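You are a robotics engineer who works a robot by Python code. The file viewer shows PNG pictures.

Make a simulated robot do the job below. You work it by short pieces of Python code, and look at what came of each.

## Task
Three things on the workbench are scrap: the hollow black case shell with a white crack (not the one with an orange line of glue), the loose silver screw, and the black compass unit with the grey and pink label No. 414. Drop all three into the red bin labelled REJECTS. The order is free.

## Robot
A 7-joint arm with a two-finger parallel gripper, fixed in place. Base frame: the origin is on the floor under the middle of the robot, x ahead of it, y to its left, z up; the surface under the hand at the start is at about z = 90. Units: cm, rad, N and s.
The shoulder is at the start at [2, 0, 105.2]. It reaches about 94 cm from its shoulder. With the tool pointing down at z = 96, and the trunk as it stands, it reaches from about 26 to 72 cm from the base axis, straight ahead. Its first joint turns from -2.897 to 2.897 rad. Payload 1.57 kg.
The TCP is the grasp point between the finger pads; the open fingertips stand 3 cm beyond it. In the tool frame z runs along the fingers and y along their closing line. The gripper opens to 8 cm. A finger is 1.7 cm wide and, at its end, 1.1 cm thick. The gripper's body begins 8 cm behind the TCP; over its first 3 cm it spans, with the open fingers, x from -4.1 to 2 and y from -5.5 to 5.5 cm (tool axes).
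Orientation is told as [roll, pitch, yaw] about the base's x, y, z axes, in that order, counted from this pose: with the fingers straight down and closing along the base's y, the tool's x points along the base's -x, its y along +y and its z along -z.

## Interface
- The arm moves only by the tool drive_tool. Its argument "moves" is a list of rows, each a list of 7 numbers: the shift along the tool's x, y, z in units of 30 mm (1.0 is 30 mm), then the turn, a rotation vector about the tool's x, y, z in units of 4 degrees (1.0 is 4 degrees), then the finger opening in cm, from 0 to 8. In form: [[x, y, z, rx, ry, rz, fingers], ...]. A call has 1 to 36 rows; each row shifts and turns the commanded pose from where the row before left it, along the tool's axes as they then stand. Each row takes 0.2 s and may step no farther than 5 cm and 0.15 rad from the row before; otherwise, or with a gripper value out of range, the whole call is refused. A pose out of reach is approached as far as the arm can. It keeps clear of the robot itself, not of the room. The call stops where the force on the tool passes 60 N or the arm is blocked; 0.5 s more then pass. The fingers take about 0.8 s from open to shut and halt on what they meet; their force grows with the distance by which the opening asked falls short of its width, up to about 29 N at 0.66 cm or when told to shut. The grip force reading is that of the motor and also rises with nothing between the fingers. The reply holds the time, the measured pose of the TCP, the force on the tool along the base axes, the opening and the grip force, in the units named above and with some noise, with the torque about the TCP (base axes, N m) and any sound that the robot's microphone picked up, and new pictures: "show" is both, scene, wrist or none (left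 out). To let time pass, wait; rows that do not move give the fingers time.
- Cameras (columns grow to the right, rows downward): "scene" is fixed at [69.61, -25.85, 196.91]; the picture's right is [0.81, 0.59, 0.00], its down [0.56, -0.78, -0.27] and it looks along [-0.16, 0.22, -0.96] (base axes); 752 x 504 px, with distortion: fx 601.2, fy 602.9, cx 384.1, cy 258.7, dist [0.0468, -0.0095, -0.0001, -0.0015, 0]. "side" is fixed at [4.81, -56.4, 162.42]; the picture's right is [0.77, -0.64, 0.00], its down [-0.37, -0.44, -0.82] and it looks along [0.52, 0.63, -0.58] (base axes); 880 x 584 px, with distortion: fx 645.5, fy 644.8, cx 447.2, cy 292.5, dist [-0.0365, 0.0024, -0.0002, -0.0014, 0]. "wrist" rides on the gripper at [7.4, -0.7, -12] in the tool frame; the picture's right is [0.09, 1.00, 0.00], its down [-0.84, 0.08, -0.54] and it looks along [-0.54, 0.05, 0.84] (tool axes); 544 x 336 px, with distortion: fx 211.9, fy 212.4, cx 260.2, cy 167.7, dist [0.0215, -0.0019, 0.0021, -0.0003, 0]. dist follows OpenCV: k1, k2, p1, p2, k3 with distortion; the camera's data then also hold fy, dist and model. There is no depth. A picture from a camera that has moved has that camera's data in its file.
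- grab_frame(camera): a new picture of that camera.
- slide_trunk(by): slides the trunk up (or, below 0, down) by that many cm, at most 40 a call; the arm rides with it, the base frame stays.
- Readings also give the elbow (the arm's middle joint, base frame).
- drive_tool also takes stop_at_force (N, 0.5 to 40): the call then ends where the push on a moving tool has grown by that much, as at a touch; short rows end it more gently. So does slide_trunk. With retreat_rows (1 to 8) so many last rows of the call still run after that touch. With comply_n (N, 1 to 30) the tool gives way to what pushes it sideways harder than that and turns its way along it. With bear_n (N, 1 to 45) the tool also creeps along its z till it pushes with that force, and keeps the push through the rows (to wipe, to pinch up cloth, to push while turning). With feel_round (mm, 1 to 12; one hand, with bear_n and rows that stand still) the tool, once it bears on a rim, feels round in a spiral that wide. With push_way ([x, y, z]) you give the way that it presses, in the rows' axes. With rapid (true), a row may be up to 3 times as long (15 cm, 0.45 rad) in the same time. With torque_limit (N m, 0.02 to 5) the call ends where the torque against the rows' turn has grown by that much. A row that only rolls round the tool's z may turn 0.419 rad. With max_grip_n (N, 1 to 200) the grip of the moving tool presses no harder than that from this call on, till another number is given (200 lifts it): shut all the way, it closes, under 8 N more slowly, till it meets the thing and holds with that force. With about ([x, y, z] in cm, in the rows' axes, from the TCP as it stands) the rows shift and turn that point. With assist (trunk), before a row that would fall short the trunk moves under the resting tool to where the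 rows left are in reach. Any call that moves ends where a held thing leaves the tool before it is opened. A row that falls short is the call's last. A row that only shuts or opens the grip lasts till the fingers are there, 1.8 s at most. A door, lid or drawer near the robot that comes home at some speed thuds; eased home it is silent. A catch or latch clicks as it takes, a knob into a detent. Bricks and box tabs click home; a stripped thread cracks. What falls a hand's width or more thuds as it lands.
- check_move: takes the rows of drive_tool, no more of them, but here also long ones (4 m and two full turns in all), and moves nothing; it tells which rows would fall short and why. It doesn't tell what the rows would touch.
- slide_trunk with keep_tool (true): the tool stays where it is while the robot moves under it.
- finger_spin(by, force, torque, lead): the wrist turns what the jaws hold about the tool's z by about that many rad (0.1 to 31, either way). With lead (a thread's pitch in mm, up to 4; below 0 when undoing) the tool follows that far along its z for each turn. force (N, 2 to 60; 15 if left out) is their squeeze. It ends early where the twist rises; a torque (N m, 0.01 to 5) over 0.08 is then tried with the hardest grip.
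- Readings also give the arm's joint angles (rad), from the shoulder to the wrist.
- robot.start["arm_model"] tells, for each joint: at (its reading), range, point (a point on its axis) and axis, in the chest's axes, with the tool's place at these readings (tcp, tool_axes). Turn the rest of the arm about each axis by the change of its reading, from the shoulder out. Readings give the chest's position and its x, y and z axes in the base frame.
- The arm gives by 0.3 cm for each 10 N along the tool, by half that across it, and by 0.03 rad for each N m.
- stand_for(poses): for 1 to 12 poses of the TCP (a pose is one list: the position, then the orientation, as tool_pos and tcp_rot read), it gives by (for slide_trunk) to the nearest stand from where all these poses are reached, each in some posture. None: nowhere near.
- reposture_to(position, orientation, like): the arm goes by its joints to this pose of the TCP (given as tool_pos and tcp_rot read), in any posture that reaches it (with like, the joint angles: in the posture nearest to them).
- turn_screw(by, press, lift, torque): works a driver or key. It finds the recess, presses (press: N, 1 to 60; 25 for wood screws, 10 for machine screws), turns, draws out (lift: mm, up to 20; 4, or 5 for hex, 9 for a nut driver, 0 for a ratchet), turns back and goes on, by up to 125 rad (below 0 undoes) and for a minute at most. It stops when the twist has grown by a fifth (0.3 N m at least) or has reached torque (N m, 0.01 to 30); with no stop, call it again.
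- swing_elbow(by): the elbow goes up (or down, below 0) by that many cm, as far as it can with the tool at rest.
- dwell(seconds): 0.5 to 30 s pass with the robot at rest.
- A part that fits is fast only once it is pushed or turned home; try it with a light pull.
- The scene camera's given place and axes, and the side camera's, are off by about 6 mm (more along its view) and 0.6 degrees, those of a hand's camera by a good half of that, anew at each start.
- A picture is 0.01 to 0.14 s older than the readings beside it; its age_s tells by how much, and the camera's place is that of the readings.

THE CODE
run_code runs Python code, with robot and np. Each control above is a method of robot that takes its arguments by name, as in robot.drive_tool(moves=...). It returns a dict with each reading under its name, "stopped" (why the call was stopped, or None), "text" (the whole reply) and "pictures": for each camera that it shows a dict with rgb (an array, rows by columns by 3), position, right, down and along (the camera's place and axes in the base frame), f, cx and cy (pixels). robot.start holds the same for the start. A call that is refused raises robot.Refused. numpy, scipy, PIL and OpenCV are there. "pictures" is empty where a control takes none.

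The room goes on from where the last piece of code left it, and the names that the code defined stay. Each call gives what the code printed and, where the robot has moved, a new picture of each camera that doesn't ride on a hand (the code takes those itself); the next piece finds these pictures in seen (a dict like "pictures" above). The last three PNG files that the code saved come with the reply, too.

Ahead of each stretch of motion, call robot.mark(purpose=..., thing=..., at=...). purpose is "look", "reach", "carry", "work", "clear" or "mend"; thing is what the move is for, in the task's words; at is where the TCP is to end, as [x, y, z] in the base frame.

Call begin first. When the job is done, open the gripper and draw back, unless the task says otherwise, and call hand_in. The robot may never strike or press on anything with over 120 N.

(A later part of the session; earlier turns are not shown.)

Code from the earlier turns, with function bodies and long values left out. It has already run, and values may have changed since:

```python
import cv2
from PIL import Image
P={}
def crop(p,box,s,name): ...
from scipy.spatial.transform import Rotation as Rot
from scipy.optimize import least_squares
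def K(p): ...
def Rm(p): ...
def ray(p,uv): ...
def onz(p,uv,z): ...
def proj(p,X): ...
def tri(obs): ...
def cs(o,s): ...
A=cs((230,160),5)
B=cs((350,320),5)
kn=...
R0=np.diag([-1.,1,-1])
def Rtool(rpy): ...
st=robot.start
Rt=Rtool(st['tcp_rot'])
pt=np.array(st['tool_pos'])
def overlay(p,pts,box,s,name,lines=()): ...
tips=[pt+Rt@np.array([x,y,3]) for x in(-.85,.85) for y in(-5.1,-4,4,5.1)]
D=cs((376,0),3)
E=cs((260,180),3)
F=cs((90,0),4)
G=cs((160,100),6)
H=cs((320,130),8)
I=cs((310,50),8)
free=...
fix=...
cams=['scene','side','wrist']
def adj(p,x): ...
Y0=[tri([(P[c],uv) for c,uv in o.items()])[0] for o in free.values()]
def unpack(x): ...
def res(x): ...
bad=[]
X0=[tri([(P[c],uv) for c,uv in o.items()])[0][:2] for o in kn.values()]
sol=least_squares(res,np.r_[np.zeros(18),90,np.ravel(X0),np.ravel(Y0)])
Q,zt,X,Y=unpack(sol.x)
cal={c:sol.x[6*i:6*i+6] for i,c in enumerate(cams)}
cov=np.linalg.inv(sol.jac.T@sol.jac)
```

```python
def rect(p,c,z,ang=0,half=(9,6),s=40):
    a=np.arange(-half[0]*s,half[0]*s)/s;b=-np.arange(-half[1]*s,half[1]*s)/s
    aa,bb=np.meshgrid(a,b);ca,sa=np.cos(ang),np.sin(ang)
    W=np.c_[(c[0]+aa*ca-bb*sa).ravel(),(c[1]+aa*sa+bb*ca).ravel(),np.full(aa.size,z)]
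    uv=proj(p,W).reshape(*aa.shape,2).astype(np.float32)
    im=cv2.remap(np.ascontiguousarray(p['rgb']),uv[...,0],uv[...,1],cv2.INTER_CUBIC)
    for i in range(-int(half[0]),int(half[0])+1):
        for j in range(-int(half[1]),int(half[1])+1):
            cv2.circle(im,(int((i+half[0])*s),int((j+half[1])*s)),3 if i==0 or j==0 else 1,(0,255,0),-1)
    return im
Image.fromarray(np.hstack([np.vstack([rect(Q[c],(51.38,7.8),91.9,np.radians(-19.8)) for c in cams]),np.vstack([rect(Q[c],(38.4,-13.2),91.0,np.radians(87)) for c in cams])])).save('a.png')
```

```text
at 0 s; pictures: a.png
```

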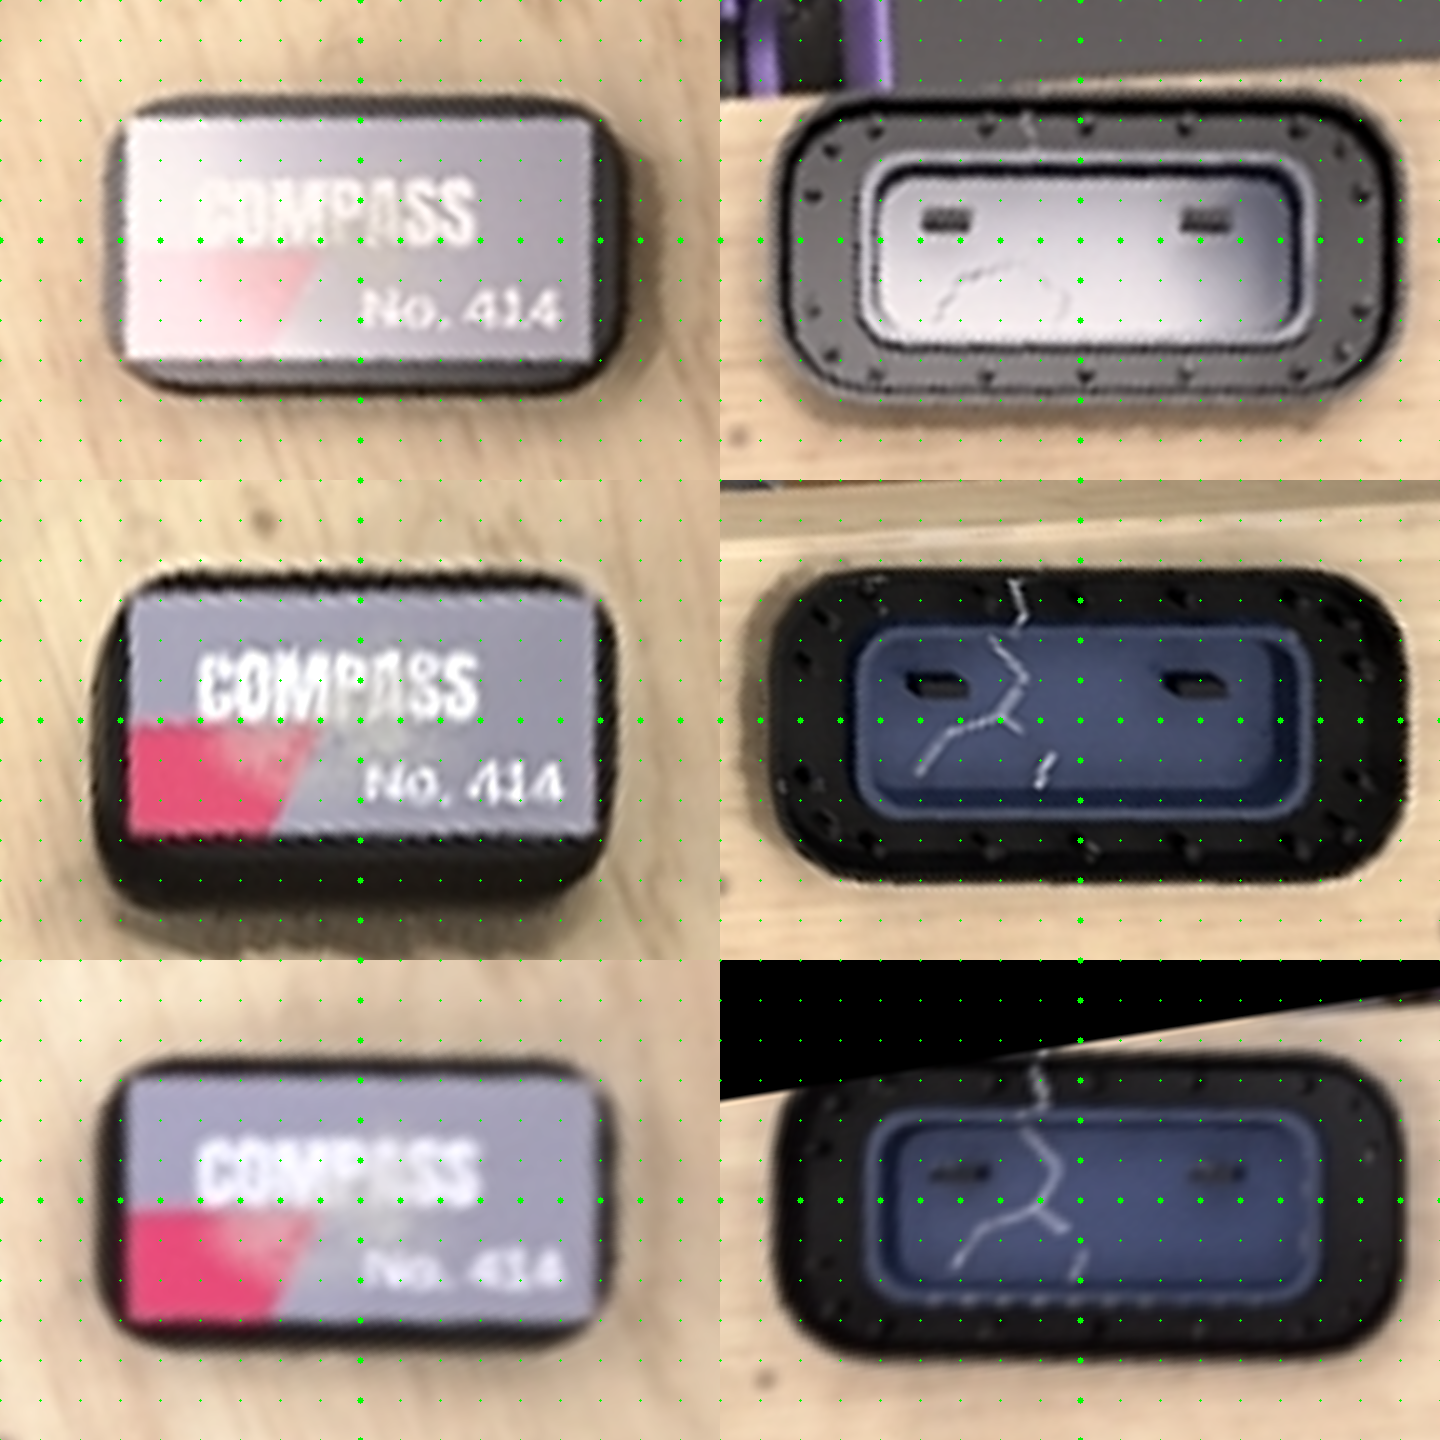

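```python
def onx(p,uv,x):
    o,d=ray(p,uv); return o+d*(x-o[0])/d[0]
for uv in [(836,357),(1008,462),(836,278),(1016,381),(820,442),(1003,560)]: print(uv,onx(Q['side'],E(*uv),73.2))
print('floor back left',tri([(Q['scene'],D(705,1155)),(Q['side'],E(1059,300))]))
print('bottle cap',tri([(Q['scene'],D(754,822)),(Q['side'],E(831,81))]))
def ori(tilt,yaw): return Rtool([0,-np.radians(tilt),np.radians(yaw)])
def rpy(R): return Rot.from_matrix(R@R0).as_euler('xyz')
def tcp_of(tip,R): return np.array(tip,float)-3*R[:,2]
from scipy.interpolate import PchipInterpolator, CubicSpline
def plan(p0,Ra,g0,way,vmax=3.6,wmax=0.12,ramp=2.5):
    """way: list of (pos,R,grip); smooth path through them -> rows, poses"""
    ps=[np.array(p0,float)]+[np.array(w[0],float) for w in way]
    es=np.unwrap([rpy(Ra)]+[rpy(w[1]) for w in way],axis=0);gs=[g0]+[w[2] for w in way]
    Rs=[Ra]+[w[1] for w in way]
    t=[0]
    for i in range(len(way)):
        t.append(t[-1]+max(np.linalg.norm(ps[i+1]-ps[i])/vmax,Rot.from_matrix(Rs[i].T@Rs[i+1]).magnitude()/wmax,1e-3))
    f=PchipInterpolator(t,np.c_[ps,es,gs])
    tt=np.linspace(0,t[-1],600);v=f(tt)
    ds=np.maximum(np.linalg.norm(np.diff(v[:,:3],axis=0),axis=1)/vmax,np.linalg.norm(np.diff(v[:,3:6],axis=0),axis=1)/wmax)+1e-9
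    s=np.r_[0,np.cumsum(ds)]
    n=max(int(np.ceil(s[-1]+ramp)),2)
    k=np.arange(n)+.5;w=np.minimum(1,np.minimum(k,n-k)/ramp);si=np.cumsum(w)/w.sum()*s[-1]
    vv=f(np.interp(si,s,tt));rows=[];poses=[];p,R=ps[0],Ra
    for q in vv:
        Rn=Rtool(q[3:6])
        rows.append([*(R.T@(q[:3]-p)/3),*(np.degrees(Rot.from_matrix(R.T@Rn).as_rotvec())/4),float(np.clip(q[6],0,8))])
        p,R=q[:3],Rn;poses.append((p,R))
    return [[float(a) for a in r] for r in rows],poses
Rg=ori(28,-19.8)
tipg=np.array([51.38,7.8,zt+.3+.85*np.sin(np.radians(28))])+0.25*np.array([np.cos(np.radians(-19.8)),np.sin(np.radians(-19.8)),0])
pg=tcp_of(tipg,Rg);ppre=pg-4.5*Rg[:,2]
Rd=ori(33,0);pd=tcp_of([85.3,-4.0,91.6],Rd)
print(pg,ppre,pd)
print(robot.stand_for(poses=[[*map(float,pg),*map(float,rpy(Rg))],[*map(float,pd),*map(float,rpy(Rd))]])['text'])
rows,poses=plan(pt,Rt,8,[(ppre,Rg,8)])
print(len(rows),robot.check_move(moves=rows)['text'])
def longrows(p,R,way):
    o=[]
    for q,Rn in way:
        o.append([float(a) for a in [*(R.T@(q-p)/3),*(np.degrees(Rot.from_matrix(R.T@Rn).as_rotvec())/4),8]]);p,R=q,Rn
    return o
print(robot.check_move(moves=longrows(pt,Rt,[(pg,Rg),(pg+[3,0,13],Rg),(pd+[-2,0,14],Rd),(pd,Rd)]))['text'])
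crop(P['side'],(270,20,420,250),5,'a.png')
```

```text
(836, 357) [73.2    1.821 97.279]
(1008, 462) [ 73.2   -10.639  97.315]
(836, 278) [ 73.2     2.339 102.424]
(1016, 381) [ 73.2  -10.33 102.5 ]
(820, 442) [73.2    2.449 90.706]
(1003, 560) [ 73.2   -11.338  90.835]
floor back left (array([95.735,  2.624, 90.68 ]), [array([-0. ,  0.3]), array([-0.3, -0.1])])
bottle cap (array([ 85.786,  14.92 , 105.22 ]), [array([ 0. , -0.1]), array([0.1, 0. ])])
[50.29   8.192 93.276] [48.302  8.908 97.249] [83.666 -4.    94.116]
by: None
11 every row is in reach
every row is in reach
at 0 s; pictures: scene, side, a.png
```

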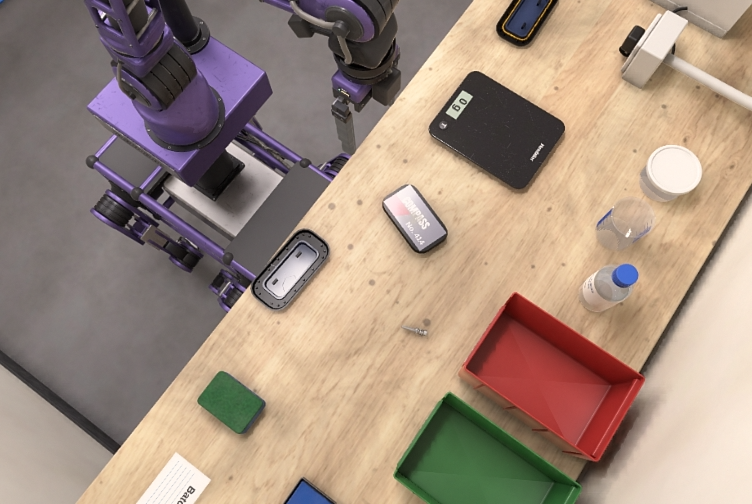

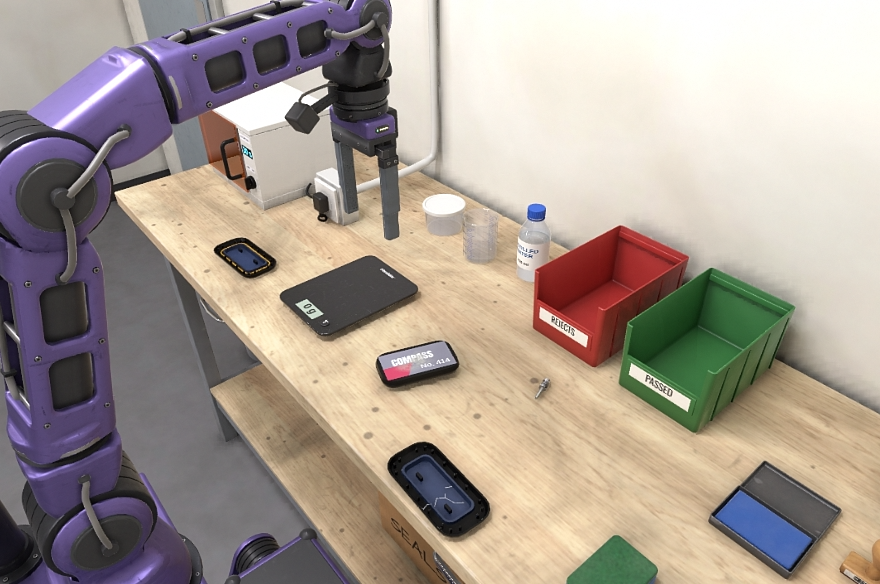

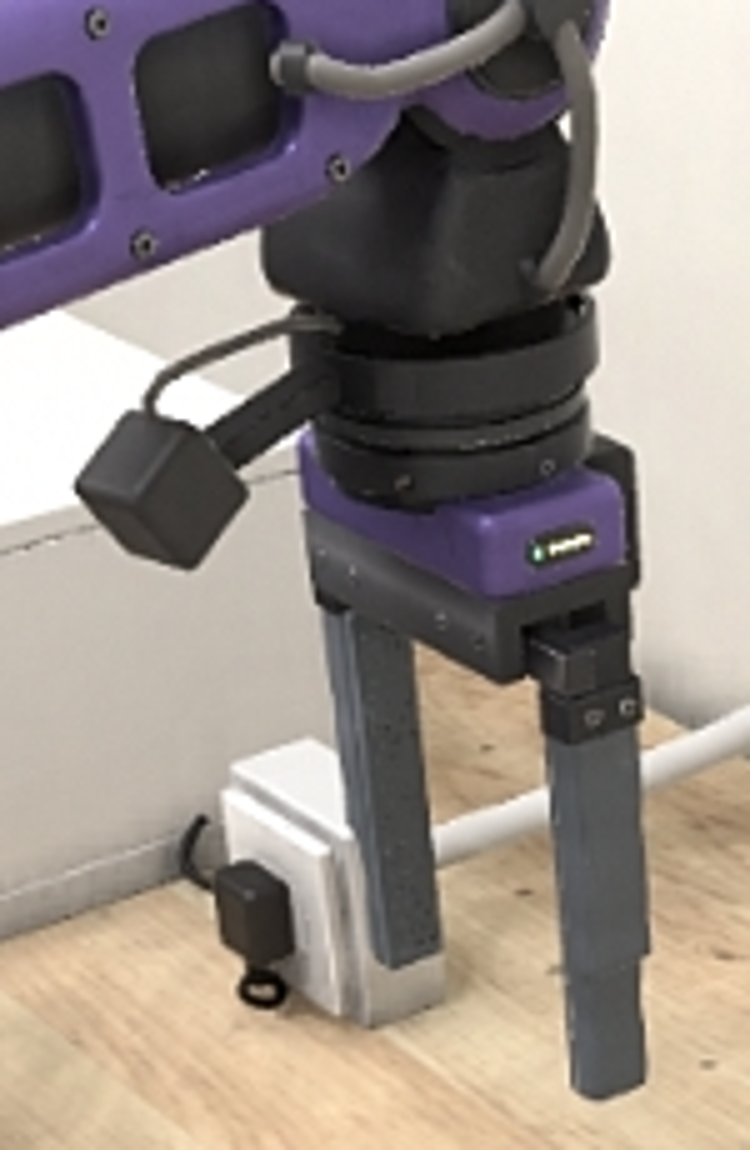

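```python
for x,t in [(85.3,36),(84,33),(83,33),(82,33)]:
    R_=ori(t,0);print(x,t,robot.stand_for(poses=[[*map(float,tcp_of([x,-4,91.6],R_)),*map(float,rpy(R_))]])['text'])
cur=dict(p=pt,R=Rt,g=8.)
def fl(p): return [round(float(a),2) for a in p]
def go(way,pre=(),post=(),show='wrist',vmax=3.6,wmax=.12,ramp=2.5,**kw):
    global last
    g0=pre[-1] if len(pre) else cur['g']
    rows,poses=plan(cur['p'],cur['R'],g0,way,vmax,wmax,ramp)
    rows=[[0,0,0,0,0,0,g] for g in pre]+rows+[[0,0,0,0,0,0,g] for g in post]
    last=robot.drive_tool(moves=rows,show=show,**kw)
    print(len(rows),'rows;',last['text'])
    if last['stopped']: cur.update(p=np.array(last['tool_pos']),R=Rtool(last['tcp_rot']))
    else: cur.update(p=poses[-1][0],R=poses[-1][1],g=rows[-1][6])
    return last
def cam(c):
    return adj(robot.grab_frame(camera=c)['pictures'][c],cal[c])
robot.mark(purpose='reach',thing='black compass unit No. 414',at=fl(pg))
r=go([(pg-11*Rg[:,2]+[1,0,0],ori(26,-18),8),(ppre,Rg,8)])
W1=cam('wrist');r1=r
p1=np.array(r['tool_pos']);R1=Rtool(r['tcp_rot'])
def foot(p,R,g=8): return [[p+R@np.array([x,s*y,3]) for x,y in[(-.85,g/2),(.85,g/2),(.85,g/2+1.1),(-.85,g/2+1.1),(-.85,g/2)]] for s in(-1,1)]
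overlay(W1,[[*xy,zt] for xy in X if xy[0]>45],(0,0,544,336),3,'a.png',foot(pg,Rg)+foot(p1,R1))
Image.fromarray(rect(W1,(51.38,7.8),92.0,np.radians(-19.8),s=60)).save('b.png')
```

```text
85.3 36 by: None
84 33 by: None
83 33 by: 0.0
82 33 by: 0.0
11 rows; clock: 2.6
tool_pos: [48.33, 9.04, 97.04]
tcp_rot: [0.004, -0.49, -0.346]
ft_force: [-0.1, -0.3, -0.6]
ft_torque: [-0.01, 0.0, -0.04]
grip_width: 8.0
finger_force: 0.1
joint angles: [-0.185, 0.223, 0.161, 2.149, -0.756, 0.497, 1.306]
elbow: [13.23, 2.69, 139.52]
joints allow a turn about the tool's z of: [3.316, -4.538]
trunk travel left (down, up): [-6.7, 4.8]
chest position: [0.03, 0.02, 105.18]
chest axes: [[1.0, 0.0, -0.0001], [0.0, 1.0, -0.0001], [0.0001, 0.0001, 1.0]]
at 3 s; pictures: scene, side, a.png, b.png
```

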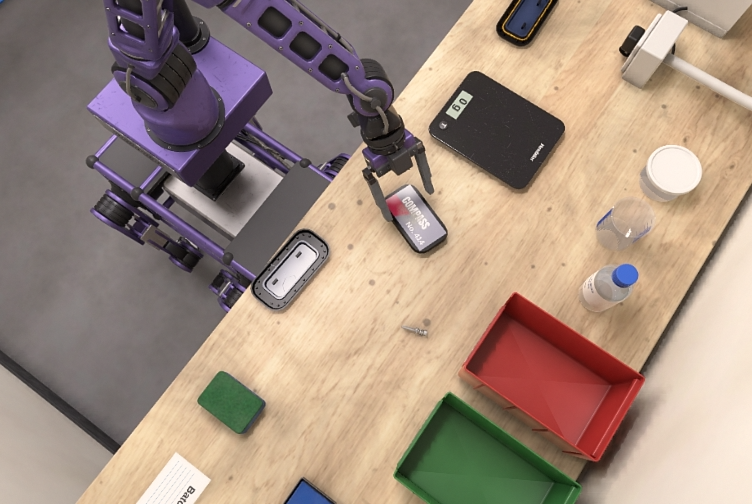

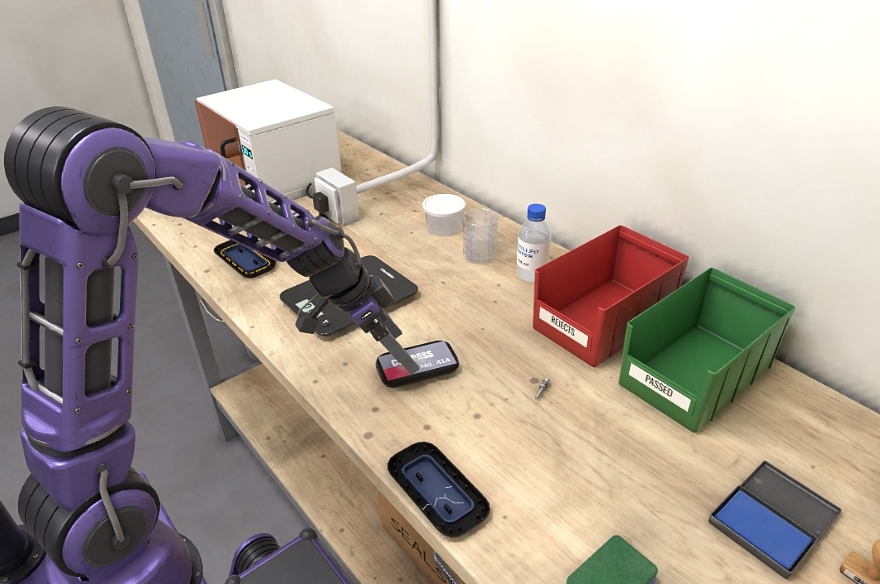

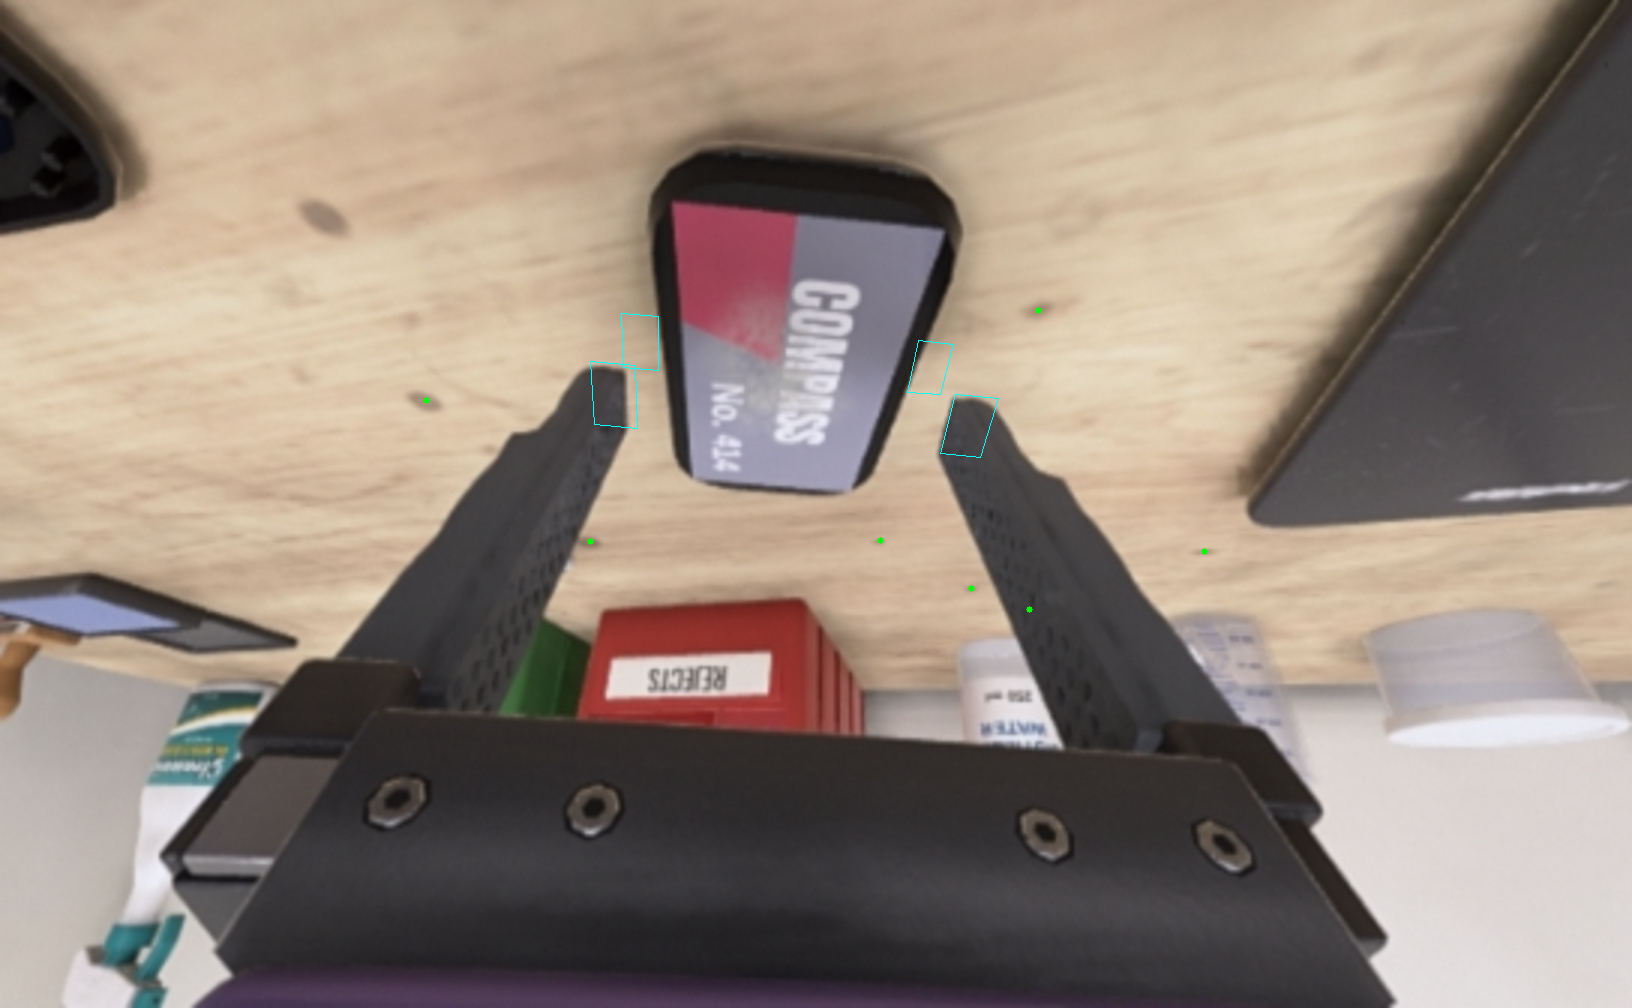

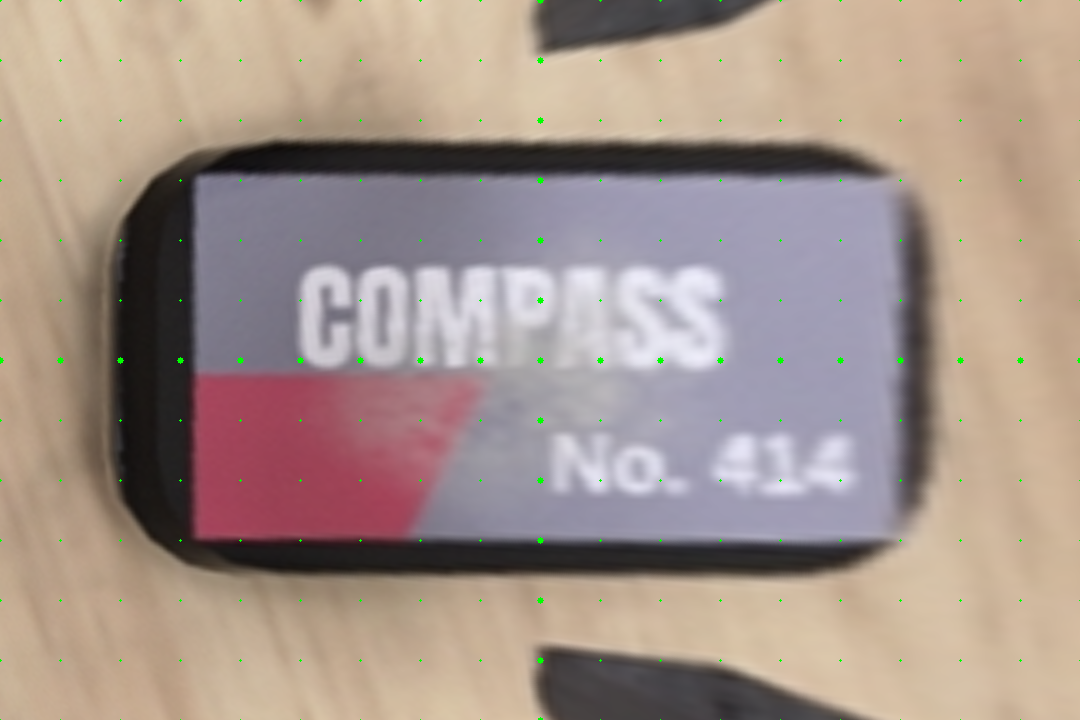

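```python
pg2=pg-0.2*Rg[:,2]
r=go([(pg2,Rg,8)],vmax=1.5,ramp=1,stop_at_force=6)
if not r['stopped']:
    r=robot.drive_tool(moves=[[0,0,0,0,0,0,0]],show='wrist');cur['g']=0.;print(r['text'])
W=cam('wrist');overlay(W,[],(0,0,544,336),2,'a.png')
crop(cam('side'),(330,300,480,410),6,'b.png')
```

```text
4 rows; clock: 4.8
tool_pos: [50.12, 8.35, 93.52]
tcp_rot: [0.003, -0.49, -0.346]
ft_force: [0.1, -0.3, 0.8]
ft_torque: [-0.05, -0.02, 0.01]
grip_width: 8.0
finger_force: 0.1
joint angles: [-0.213, 0.33, 0.099, 2.126, -0.864, 0.422, 1.401]
elbow: [16.75, 3.75, 138.4]
joints allow a turn about the tool's z of: [3.316, -4.712]
trunk travel left (down, up): [-6.7, 4.8]
chest position: [0.02, 0.03, 105.18]
chest axes: [[1.0, 0.0, -0.0001], [0.0, 1.0, -0.0001], [0.0001, 0.0001, 1.0]]
clock: 5.7
tool_pos: [50.12, 8.36, 93.53]
tcp_rot: [0.003, -0.49, -0.346]
ft_force: [0.5, 0.4, -0.3]
mean force: [-0.42, -0.12, 0.12]
ft_torque: [-0.01, 0.0, -0.01]
grip_width: 7.51
finger_force: 28.6
joint angles: [-0.215, 0.33, 0.099, 2.126, -0.864, 0.424, 1.401]
elbow: [16.75, 3.75, 138.4]
joints allow a turn about the tool's z of: [3.316, -4.712]
trunk travel left (down, up): [-6.7, 4.8]
chest position: [0.02, 0.02, 105.18]
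chest axes: [[1.0, 0.0, 0.0], [0.0, 1.0, 0.0], [0.0, 0.0, 1.0]]
at 6 s; pictures: scene, side, a.png, b.png
```

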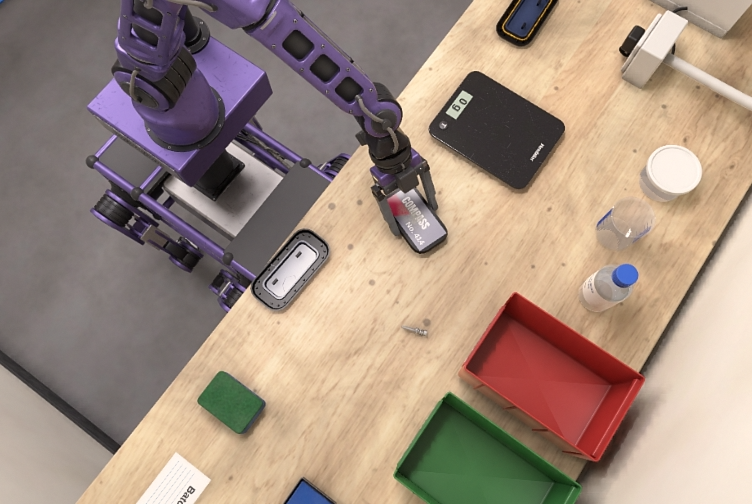

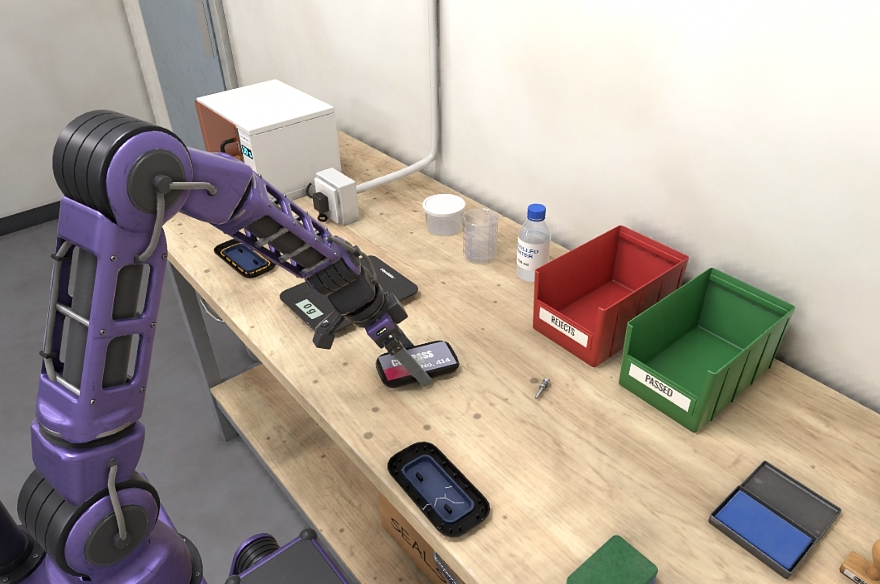

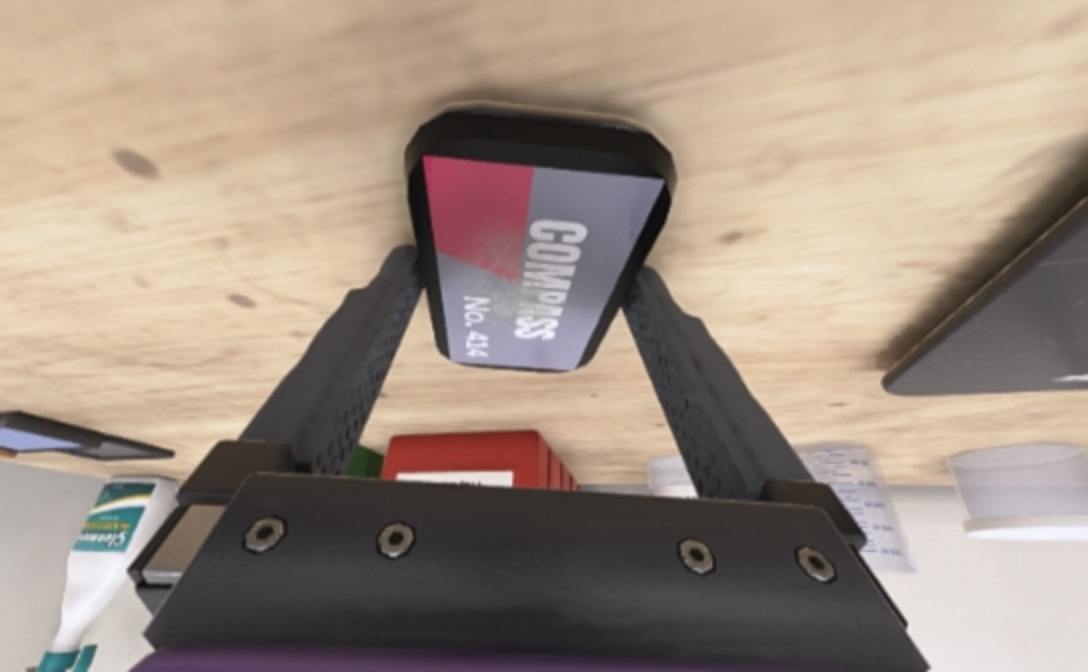

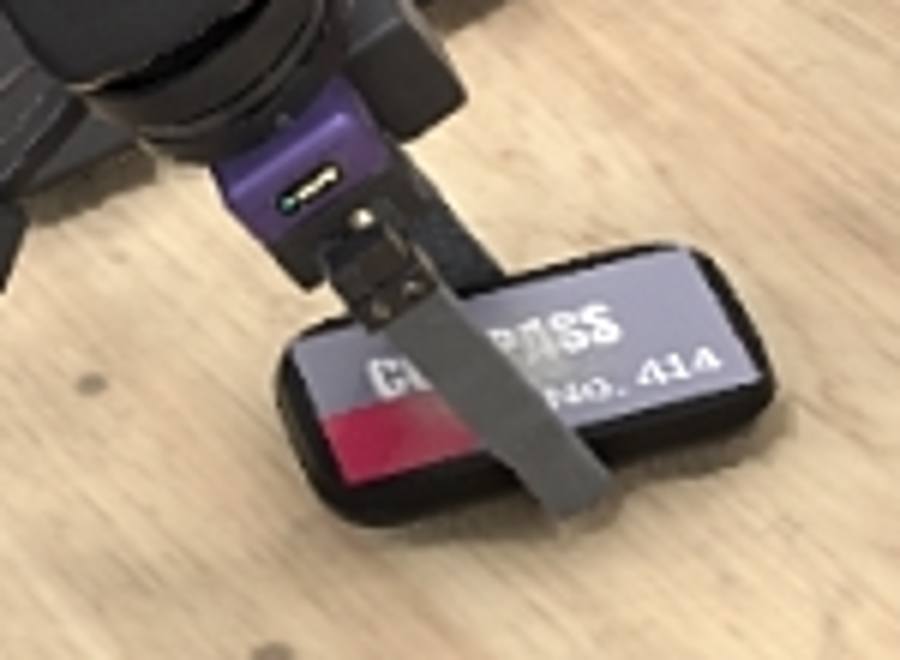

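```python
Rd=ori(33,0);pd=tcp_of([84.5,-4.05,92.5],Rd)
robot.mark(purpose='carry',thing='black compass unit No. 414',at=fl(pd))
def wp(tip,tilt,yaw,g): 
    R=ori(tilt,yaw);return (tcp_of(tip,R),R,g)
way=[wp([52.5,7.3,96.5],28,-19,0),wp([64,0,106.5],30,-8,0),wp([75,-3.8,107.5],33,0,0),wp([82,-4.05,105.5],33,0,0)]
rows,_=plan(cur['p'],cur['R'],0,way+[(pd,Rd,0)]);print(robot.check_move(moves=rows)['text'])
r=go(way)
W=cam('wrist');overlay(W,[],(0,0,544,336),2,'a.png',[[Y[6],Y[4],Y[5],Y[7]]])
```

```text
every row is in reach
15 rows; clock: 7.3
tool_pos: [54.66, 5.49, 104.36]
tcp_rot: [0.003, -0.494, -0.273]
ft_force: [0.0, 0.0, 0.6]
ft_torque: [0.01, -0.04, 0.01]
grip_width: 0.24
finger_force: 0.1
joint angles: [0.016, 0.229, 0.237, 1.902, -0.478, 0.62, 0.81]
elbow: [13.41, 0.95, 139.35]
joints allow a turn about the tool's z of: [3.491, -4.363]
trunk travel left (down, up): [-6.7, 4.8]
chest position: [0.03, 0.02, 105.18]
chest axes: [[1.0, 0.0, -0.0001], [0.0, 1.0, 0.0], [0.0001, 0.0, 1.0]]
stopped in row 6: the held thing left the tool; the commanded pose is now the measured one
at 7 s; pictures: scene, side, a.png
```

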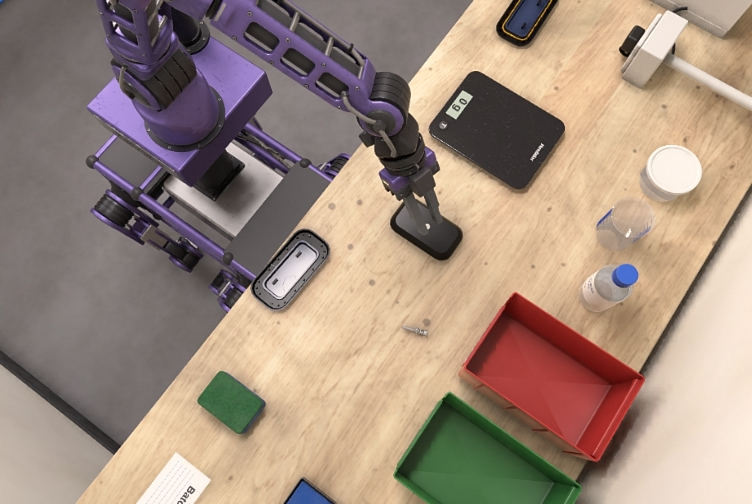

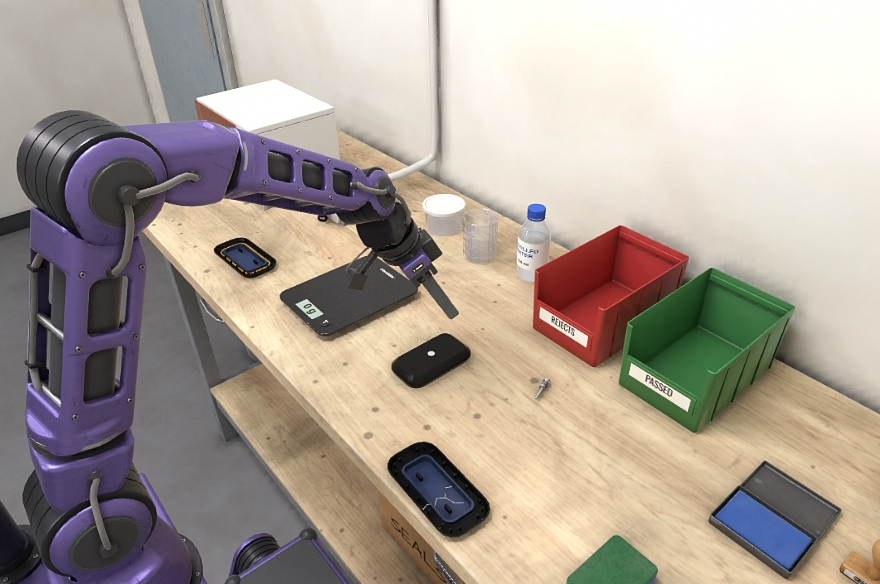

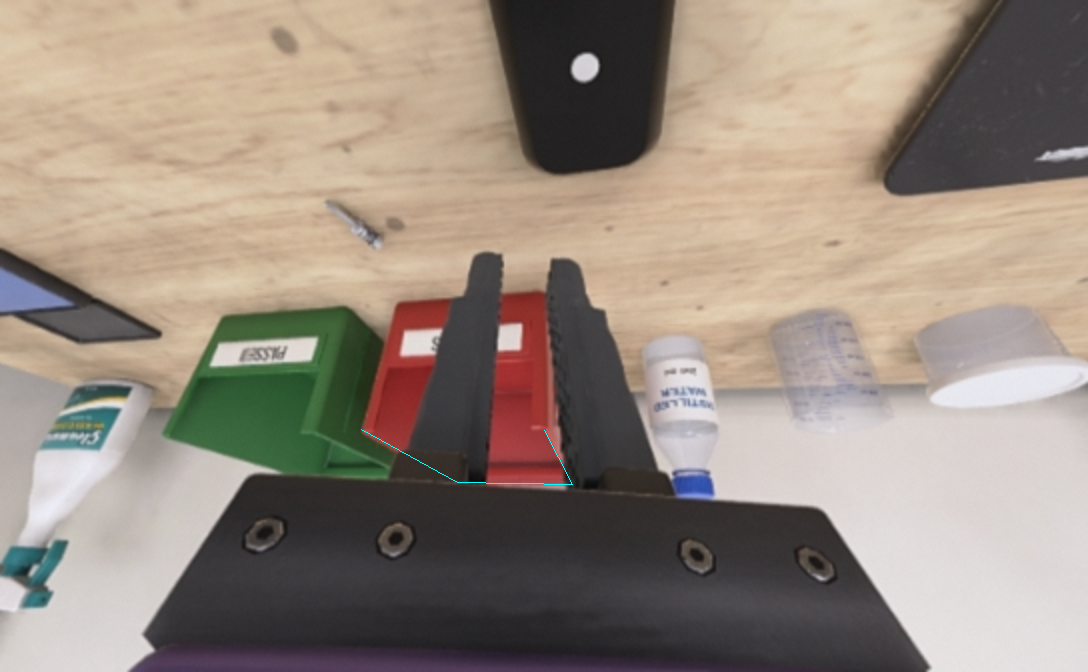

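```python
g=robot.grab_frame(camera='wrist');print(g['text'])
W2=cam('wrist');S2=cam('scene');D2=cam('side')
crop(W2,(140,0,420,260),4,'a.png')
crop(D2,(380,280,490,400),9,'b.png')
def blob(p,box,th):
    a=p['rgb'][box[1]:box[3],box[0]:box[2]].mean(2);m=a>th;v,u=np.nonzero(m);return np.array([u.mean()+box[0],v.mean()+box[1]])
u1=blob(W2,(280,20,305,46),120);u2=blob(D2,(424,347,438,360),130)
print(tri([(W2,u1),(D2,u2)]))
c2=tri([(W2,u1),(D2,u2)])[0]
Image.fromarray(np.vstack([rect(p,c2[:2],c2[2],np.radians(0)) for p in (S2,D2,W2)])).save('c.png')
```

```text
taken
(array([54.15 ,  7.495, 92.144]), [array([ 0. , -0.4]), array([ 0.1, -0.1])])
at 7 s; pictures: a.png, b.png, c.png
```

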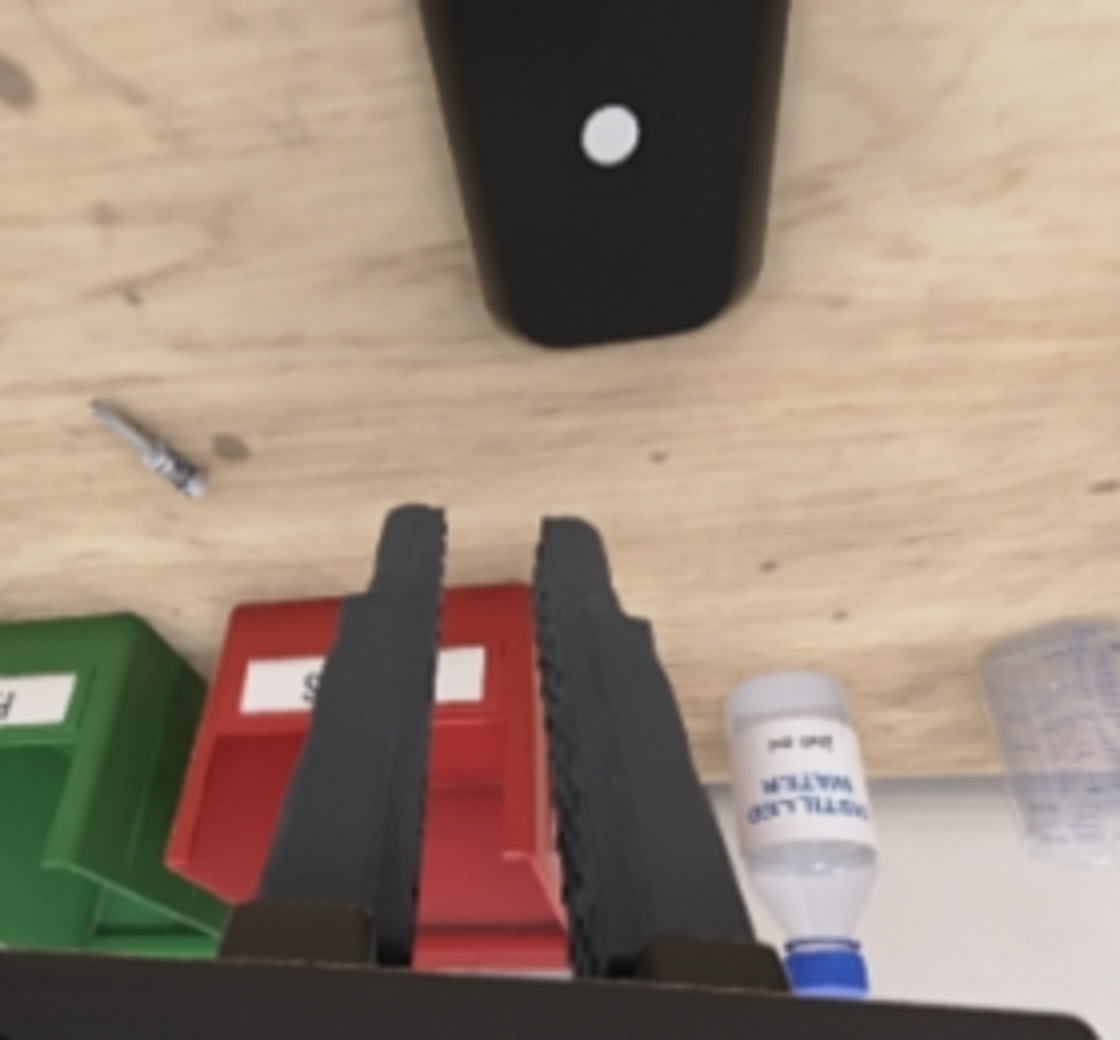

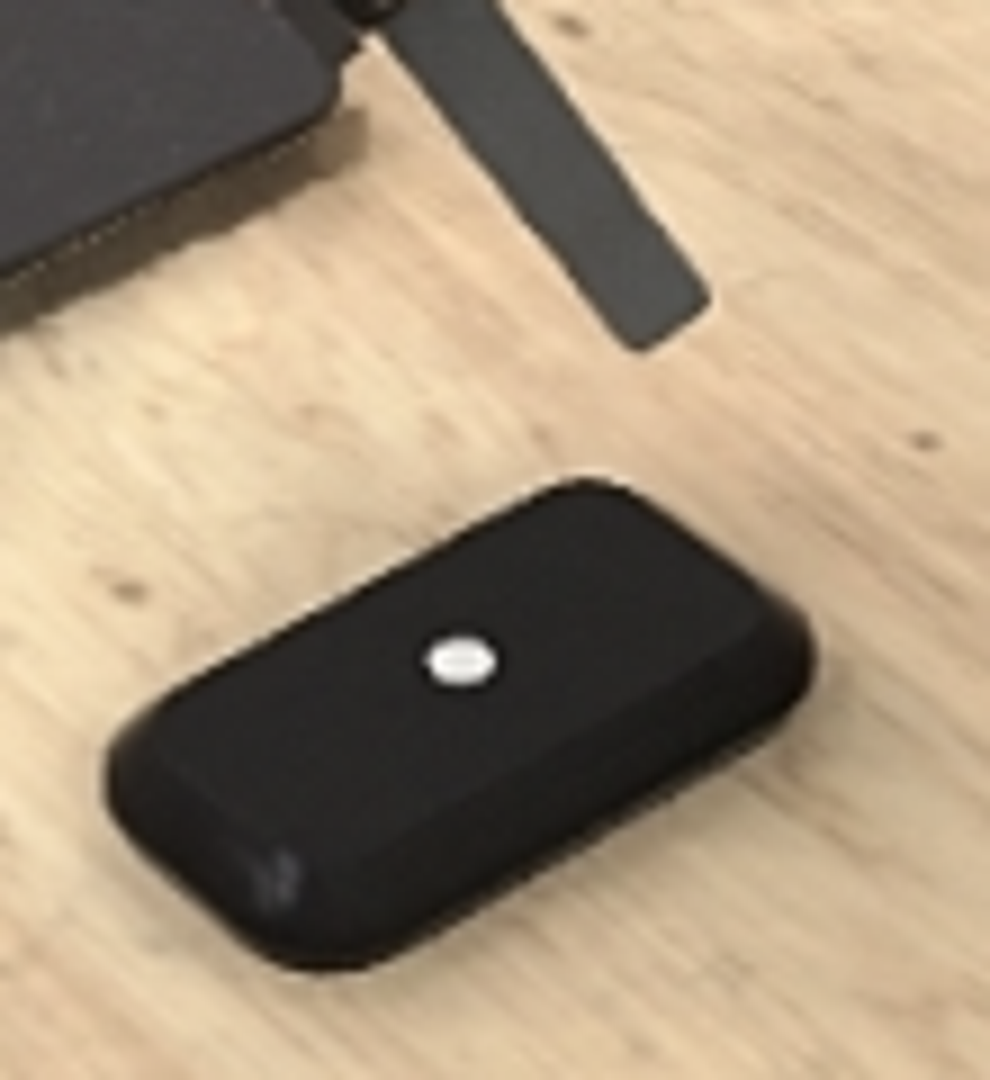

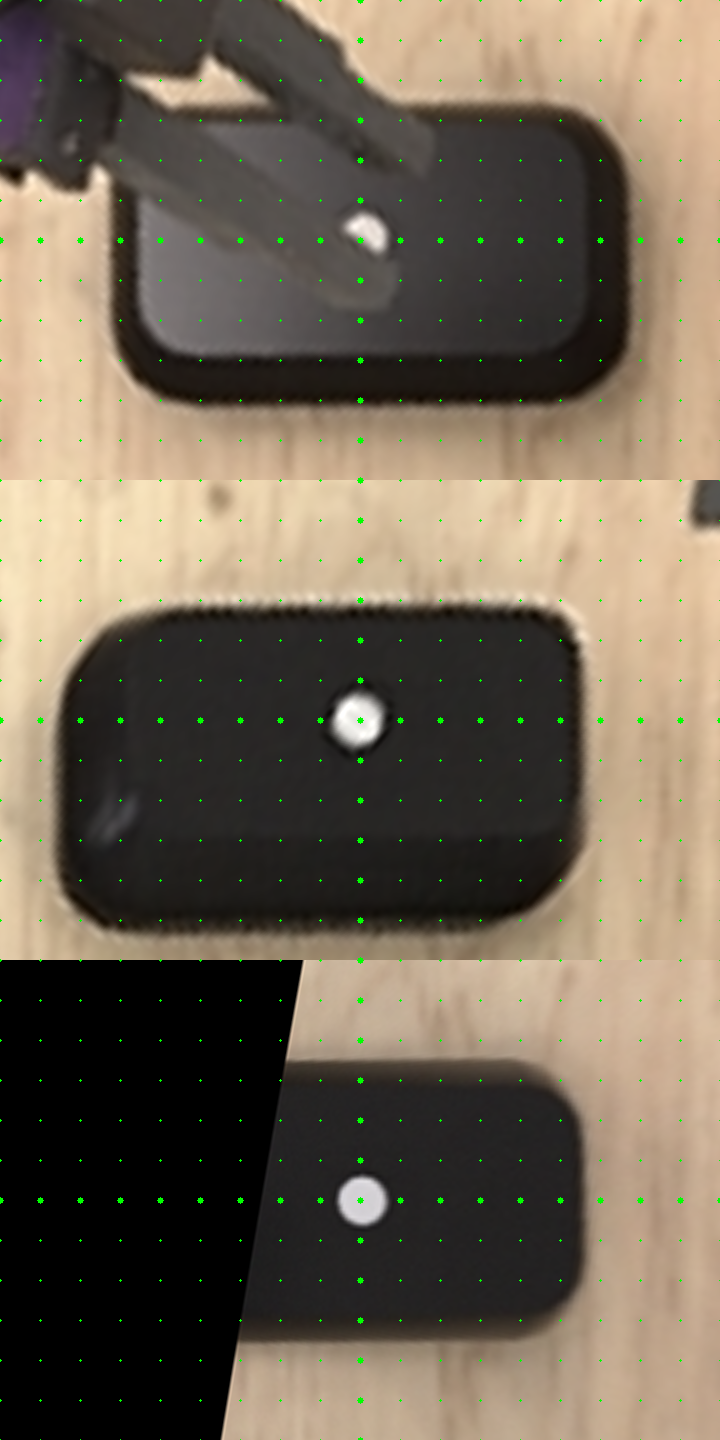

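```python
cur['g']=8.
robot.mark(purpose='mend',thing='black compass unit No. 414',at=[54.15,7.5,93.05])
r=go([wp([54.15,7.5,93.6],0,0,8)])
W3=cam('wrist');p1=np.array(r['tool_pos']);R1=Rtool(r['tcp_rot'])
overlay(W3,[[*xy,zt] for xy in X if xy[0]>45],(0,0,544,336),3,'a.png',foot(p1+[0,0,91-93.6],R1)+foot(p1,R1))
im=rect(W3,c2[:2],91.05,0,s=60);Image.fromarray((255*(im/255.)**.6).astype(np.uint8)).save('b.png')
print(W3['position'],W1['position'],W2['position'])
```

```text
8 rows; clock: 9.3
tool_pos: [54.29, 7.4, 96.56]
tcp_rot: [-0.004, 0.001, 0.005]
ft_force: [-0.9, 0.7, -0.2]
ft_torque: [0.03, -0.01, 0.0]
grip_width: 7.99
finger_force: 0.1
joint angles: [0.127, 0.552, 0.372, 1.602, -0.227, 1.031, 0.305]
elbow: [23.81, -1.39, 134.19]
joints allow a turn about the tool's z of: [3.665, -3.84]
trunk travel left (down, up): [-6.7, 4.8]
chest position: [0.03, 0.02, 105.18]
chest axes: [[1.0, 0.0, -0.0001], [0.0, 1.0, -0.0001], [0.0001, 0.0001, 1.0]]
[ 47.54    6.479 108.391] [ 37.04   12.114 104.356] [ 43.238   7.565 111.45 ]
at 9 s; pictures: scene, side, a.png, b.png
```

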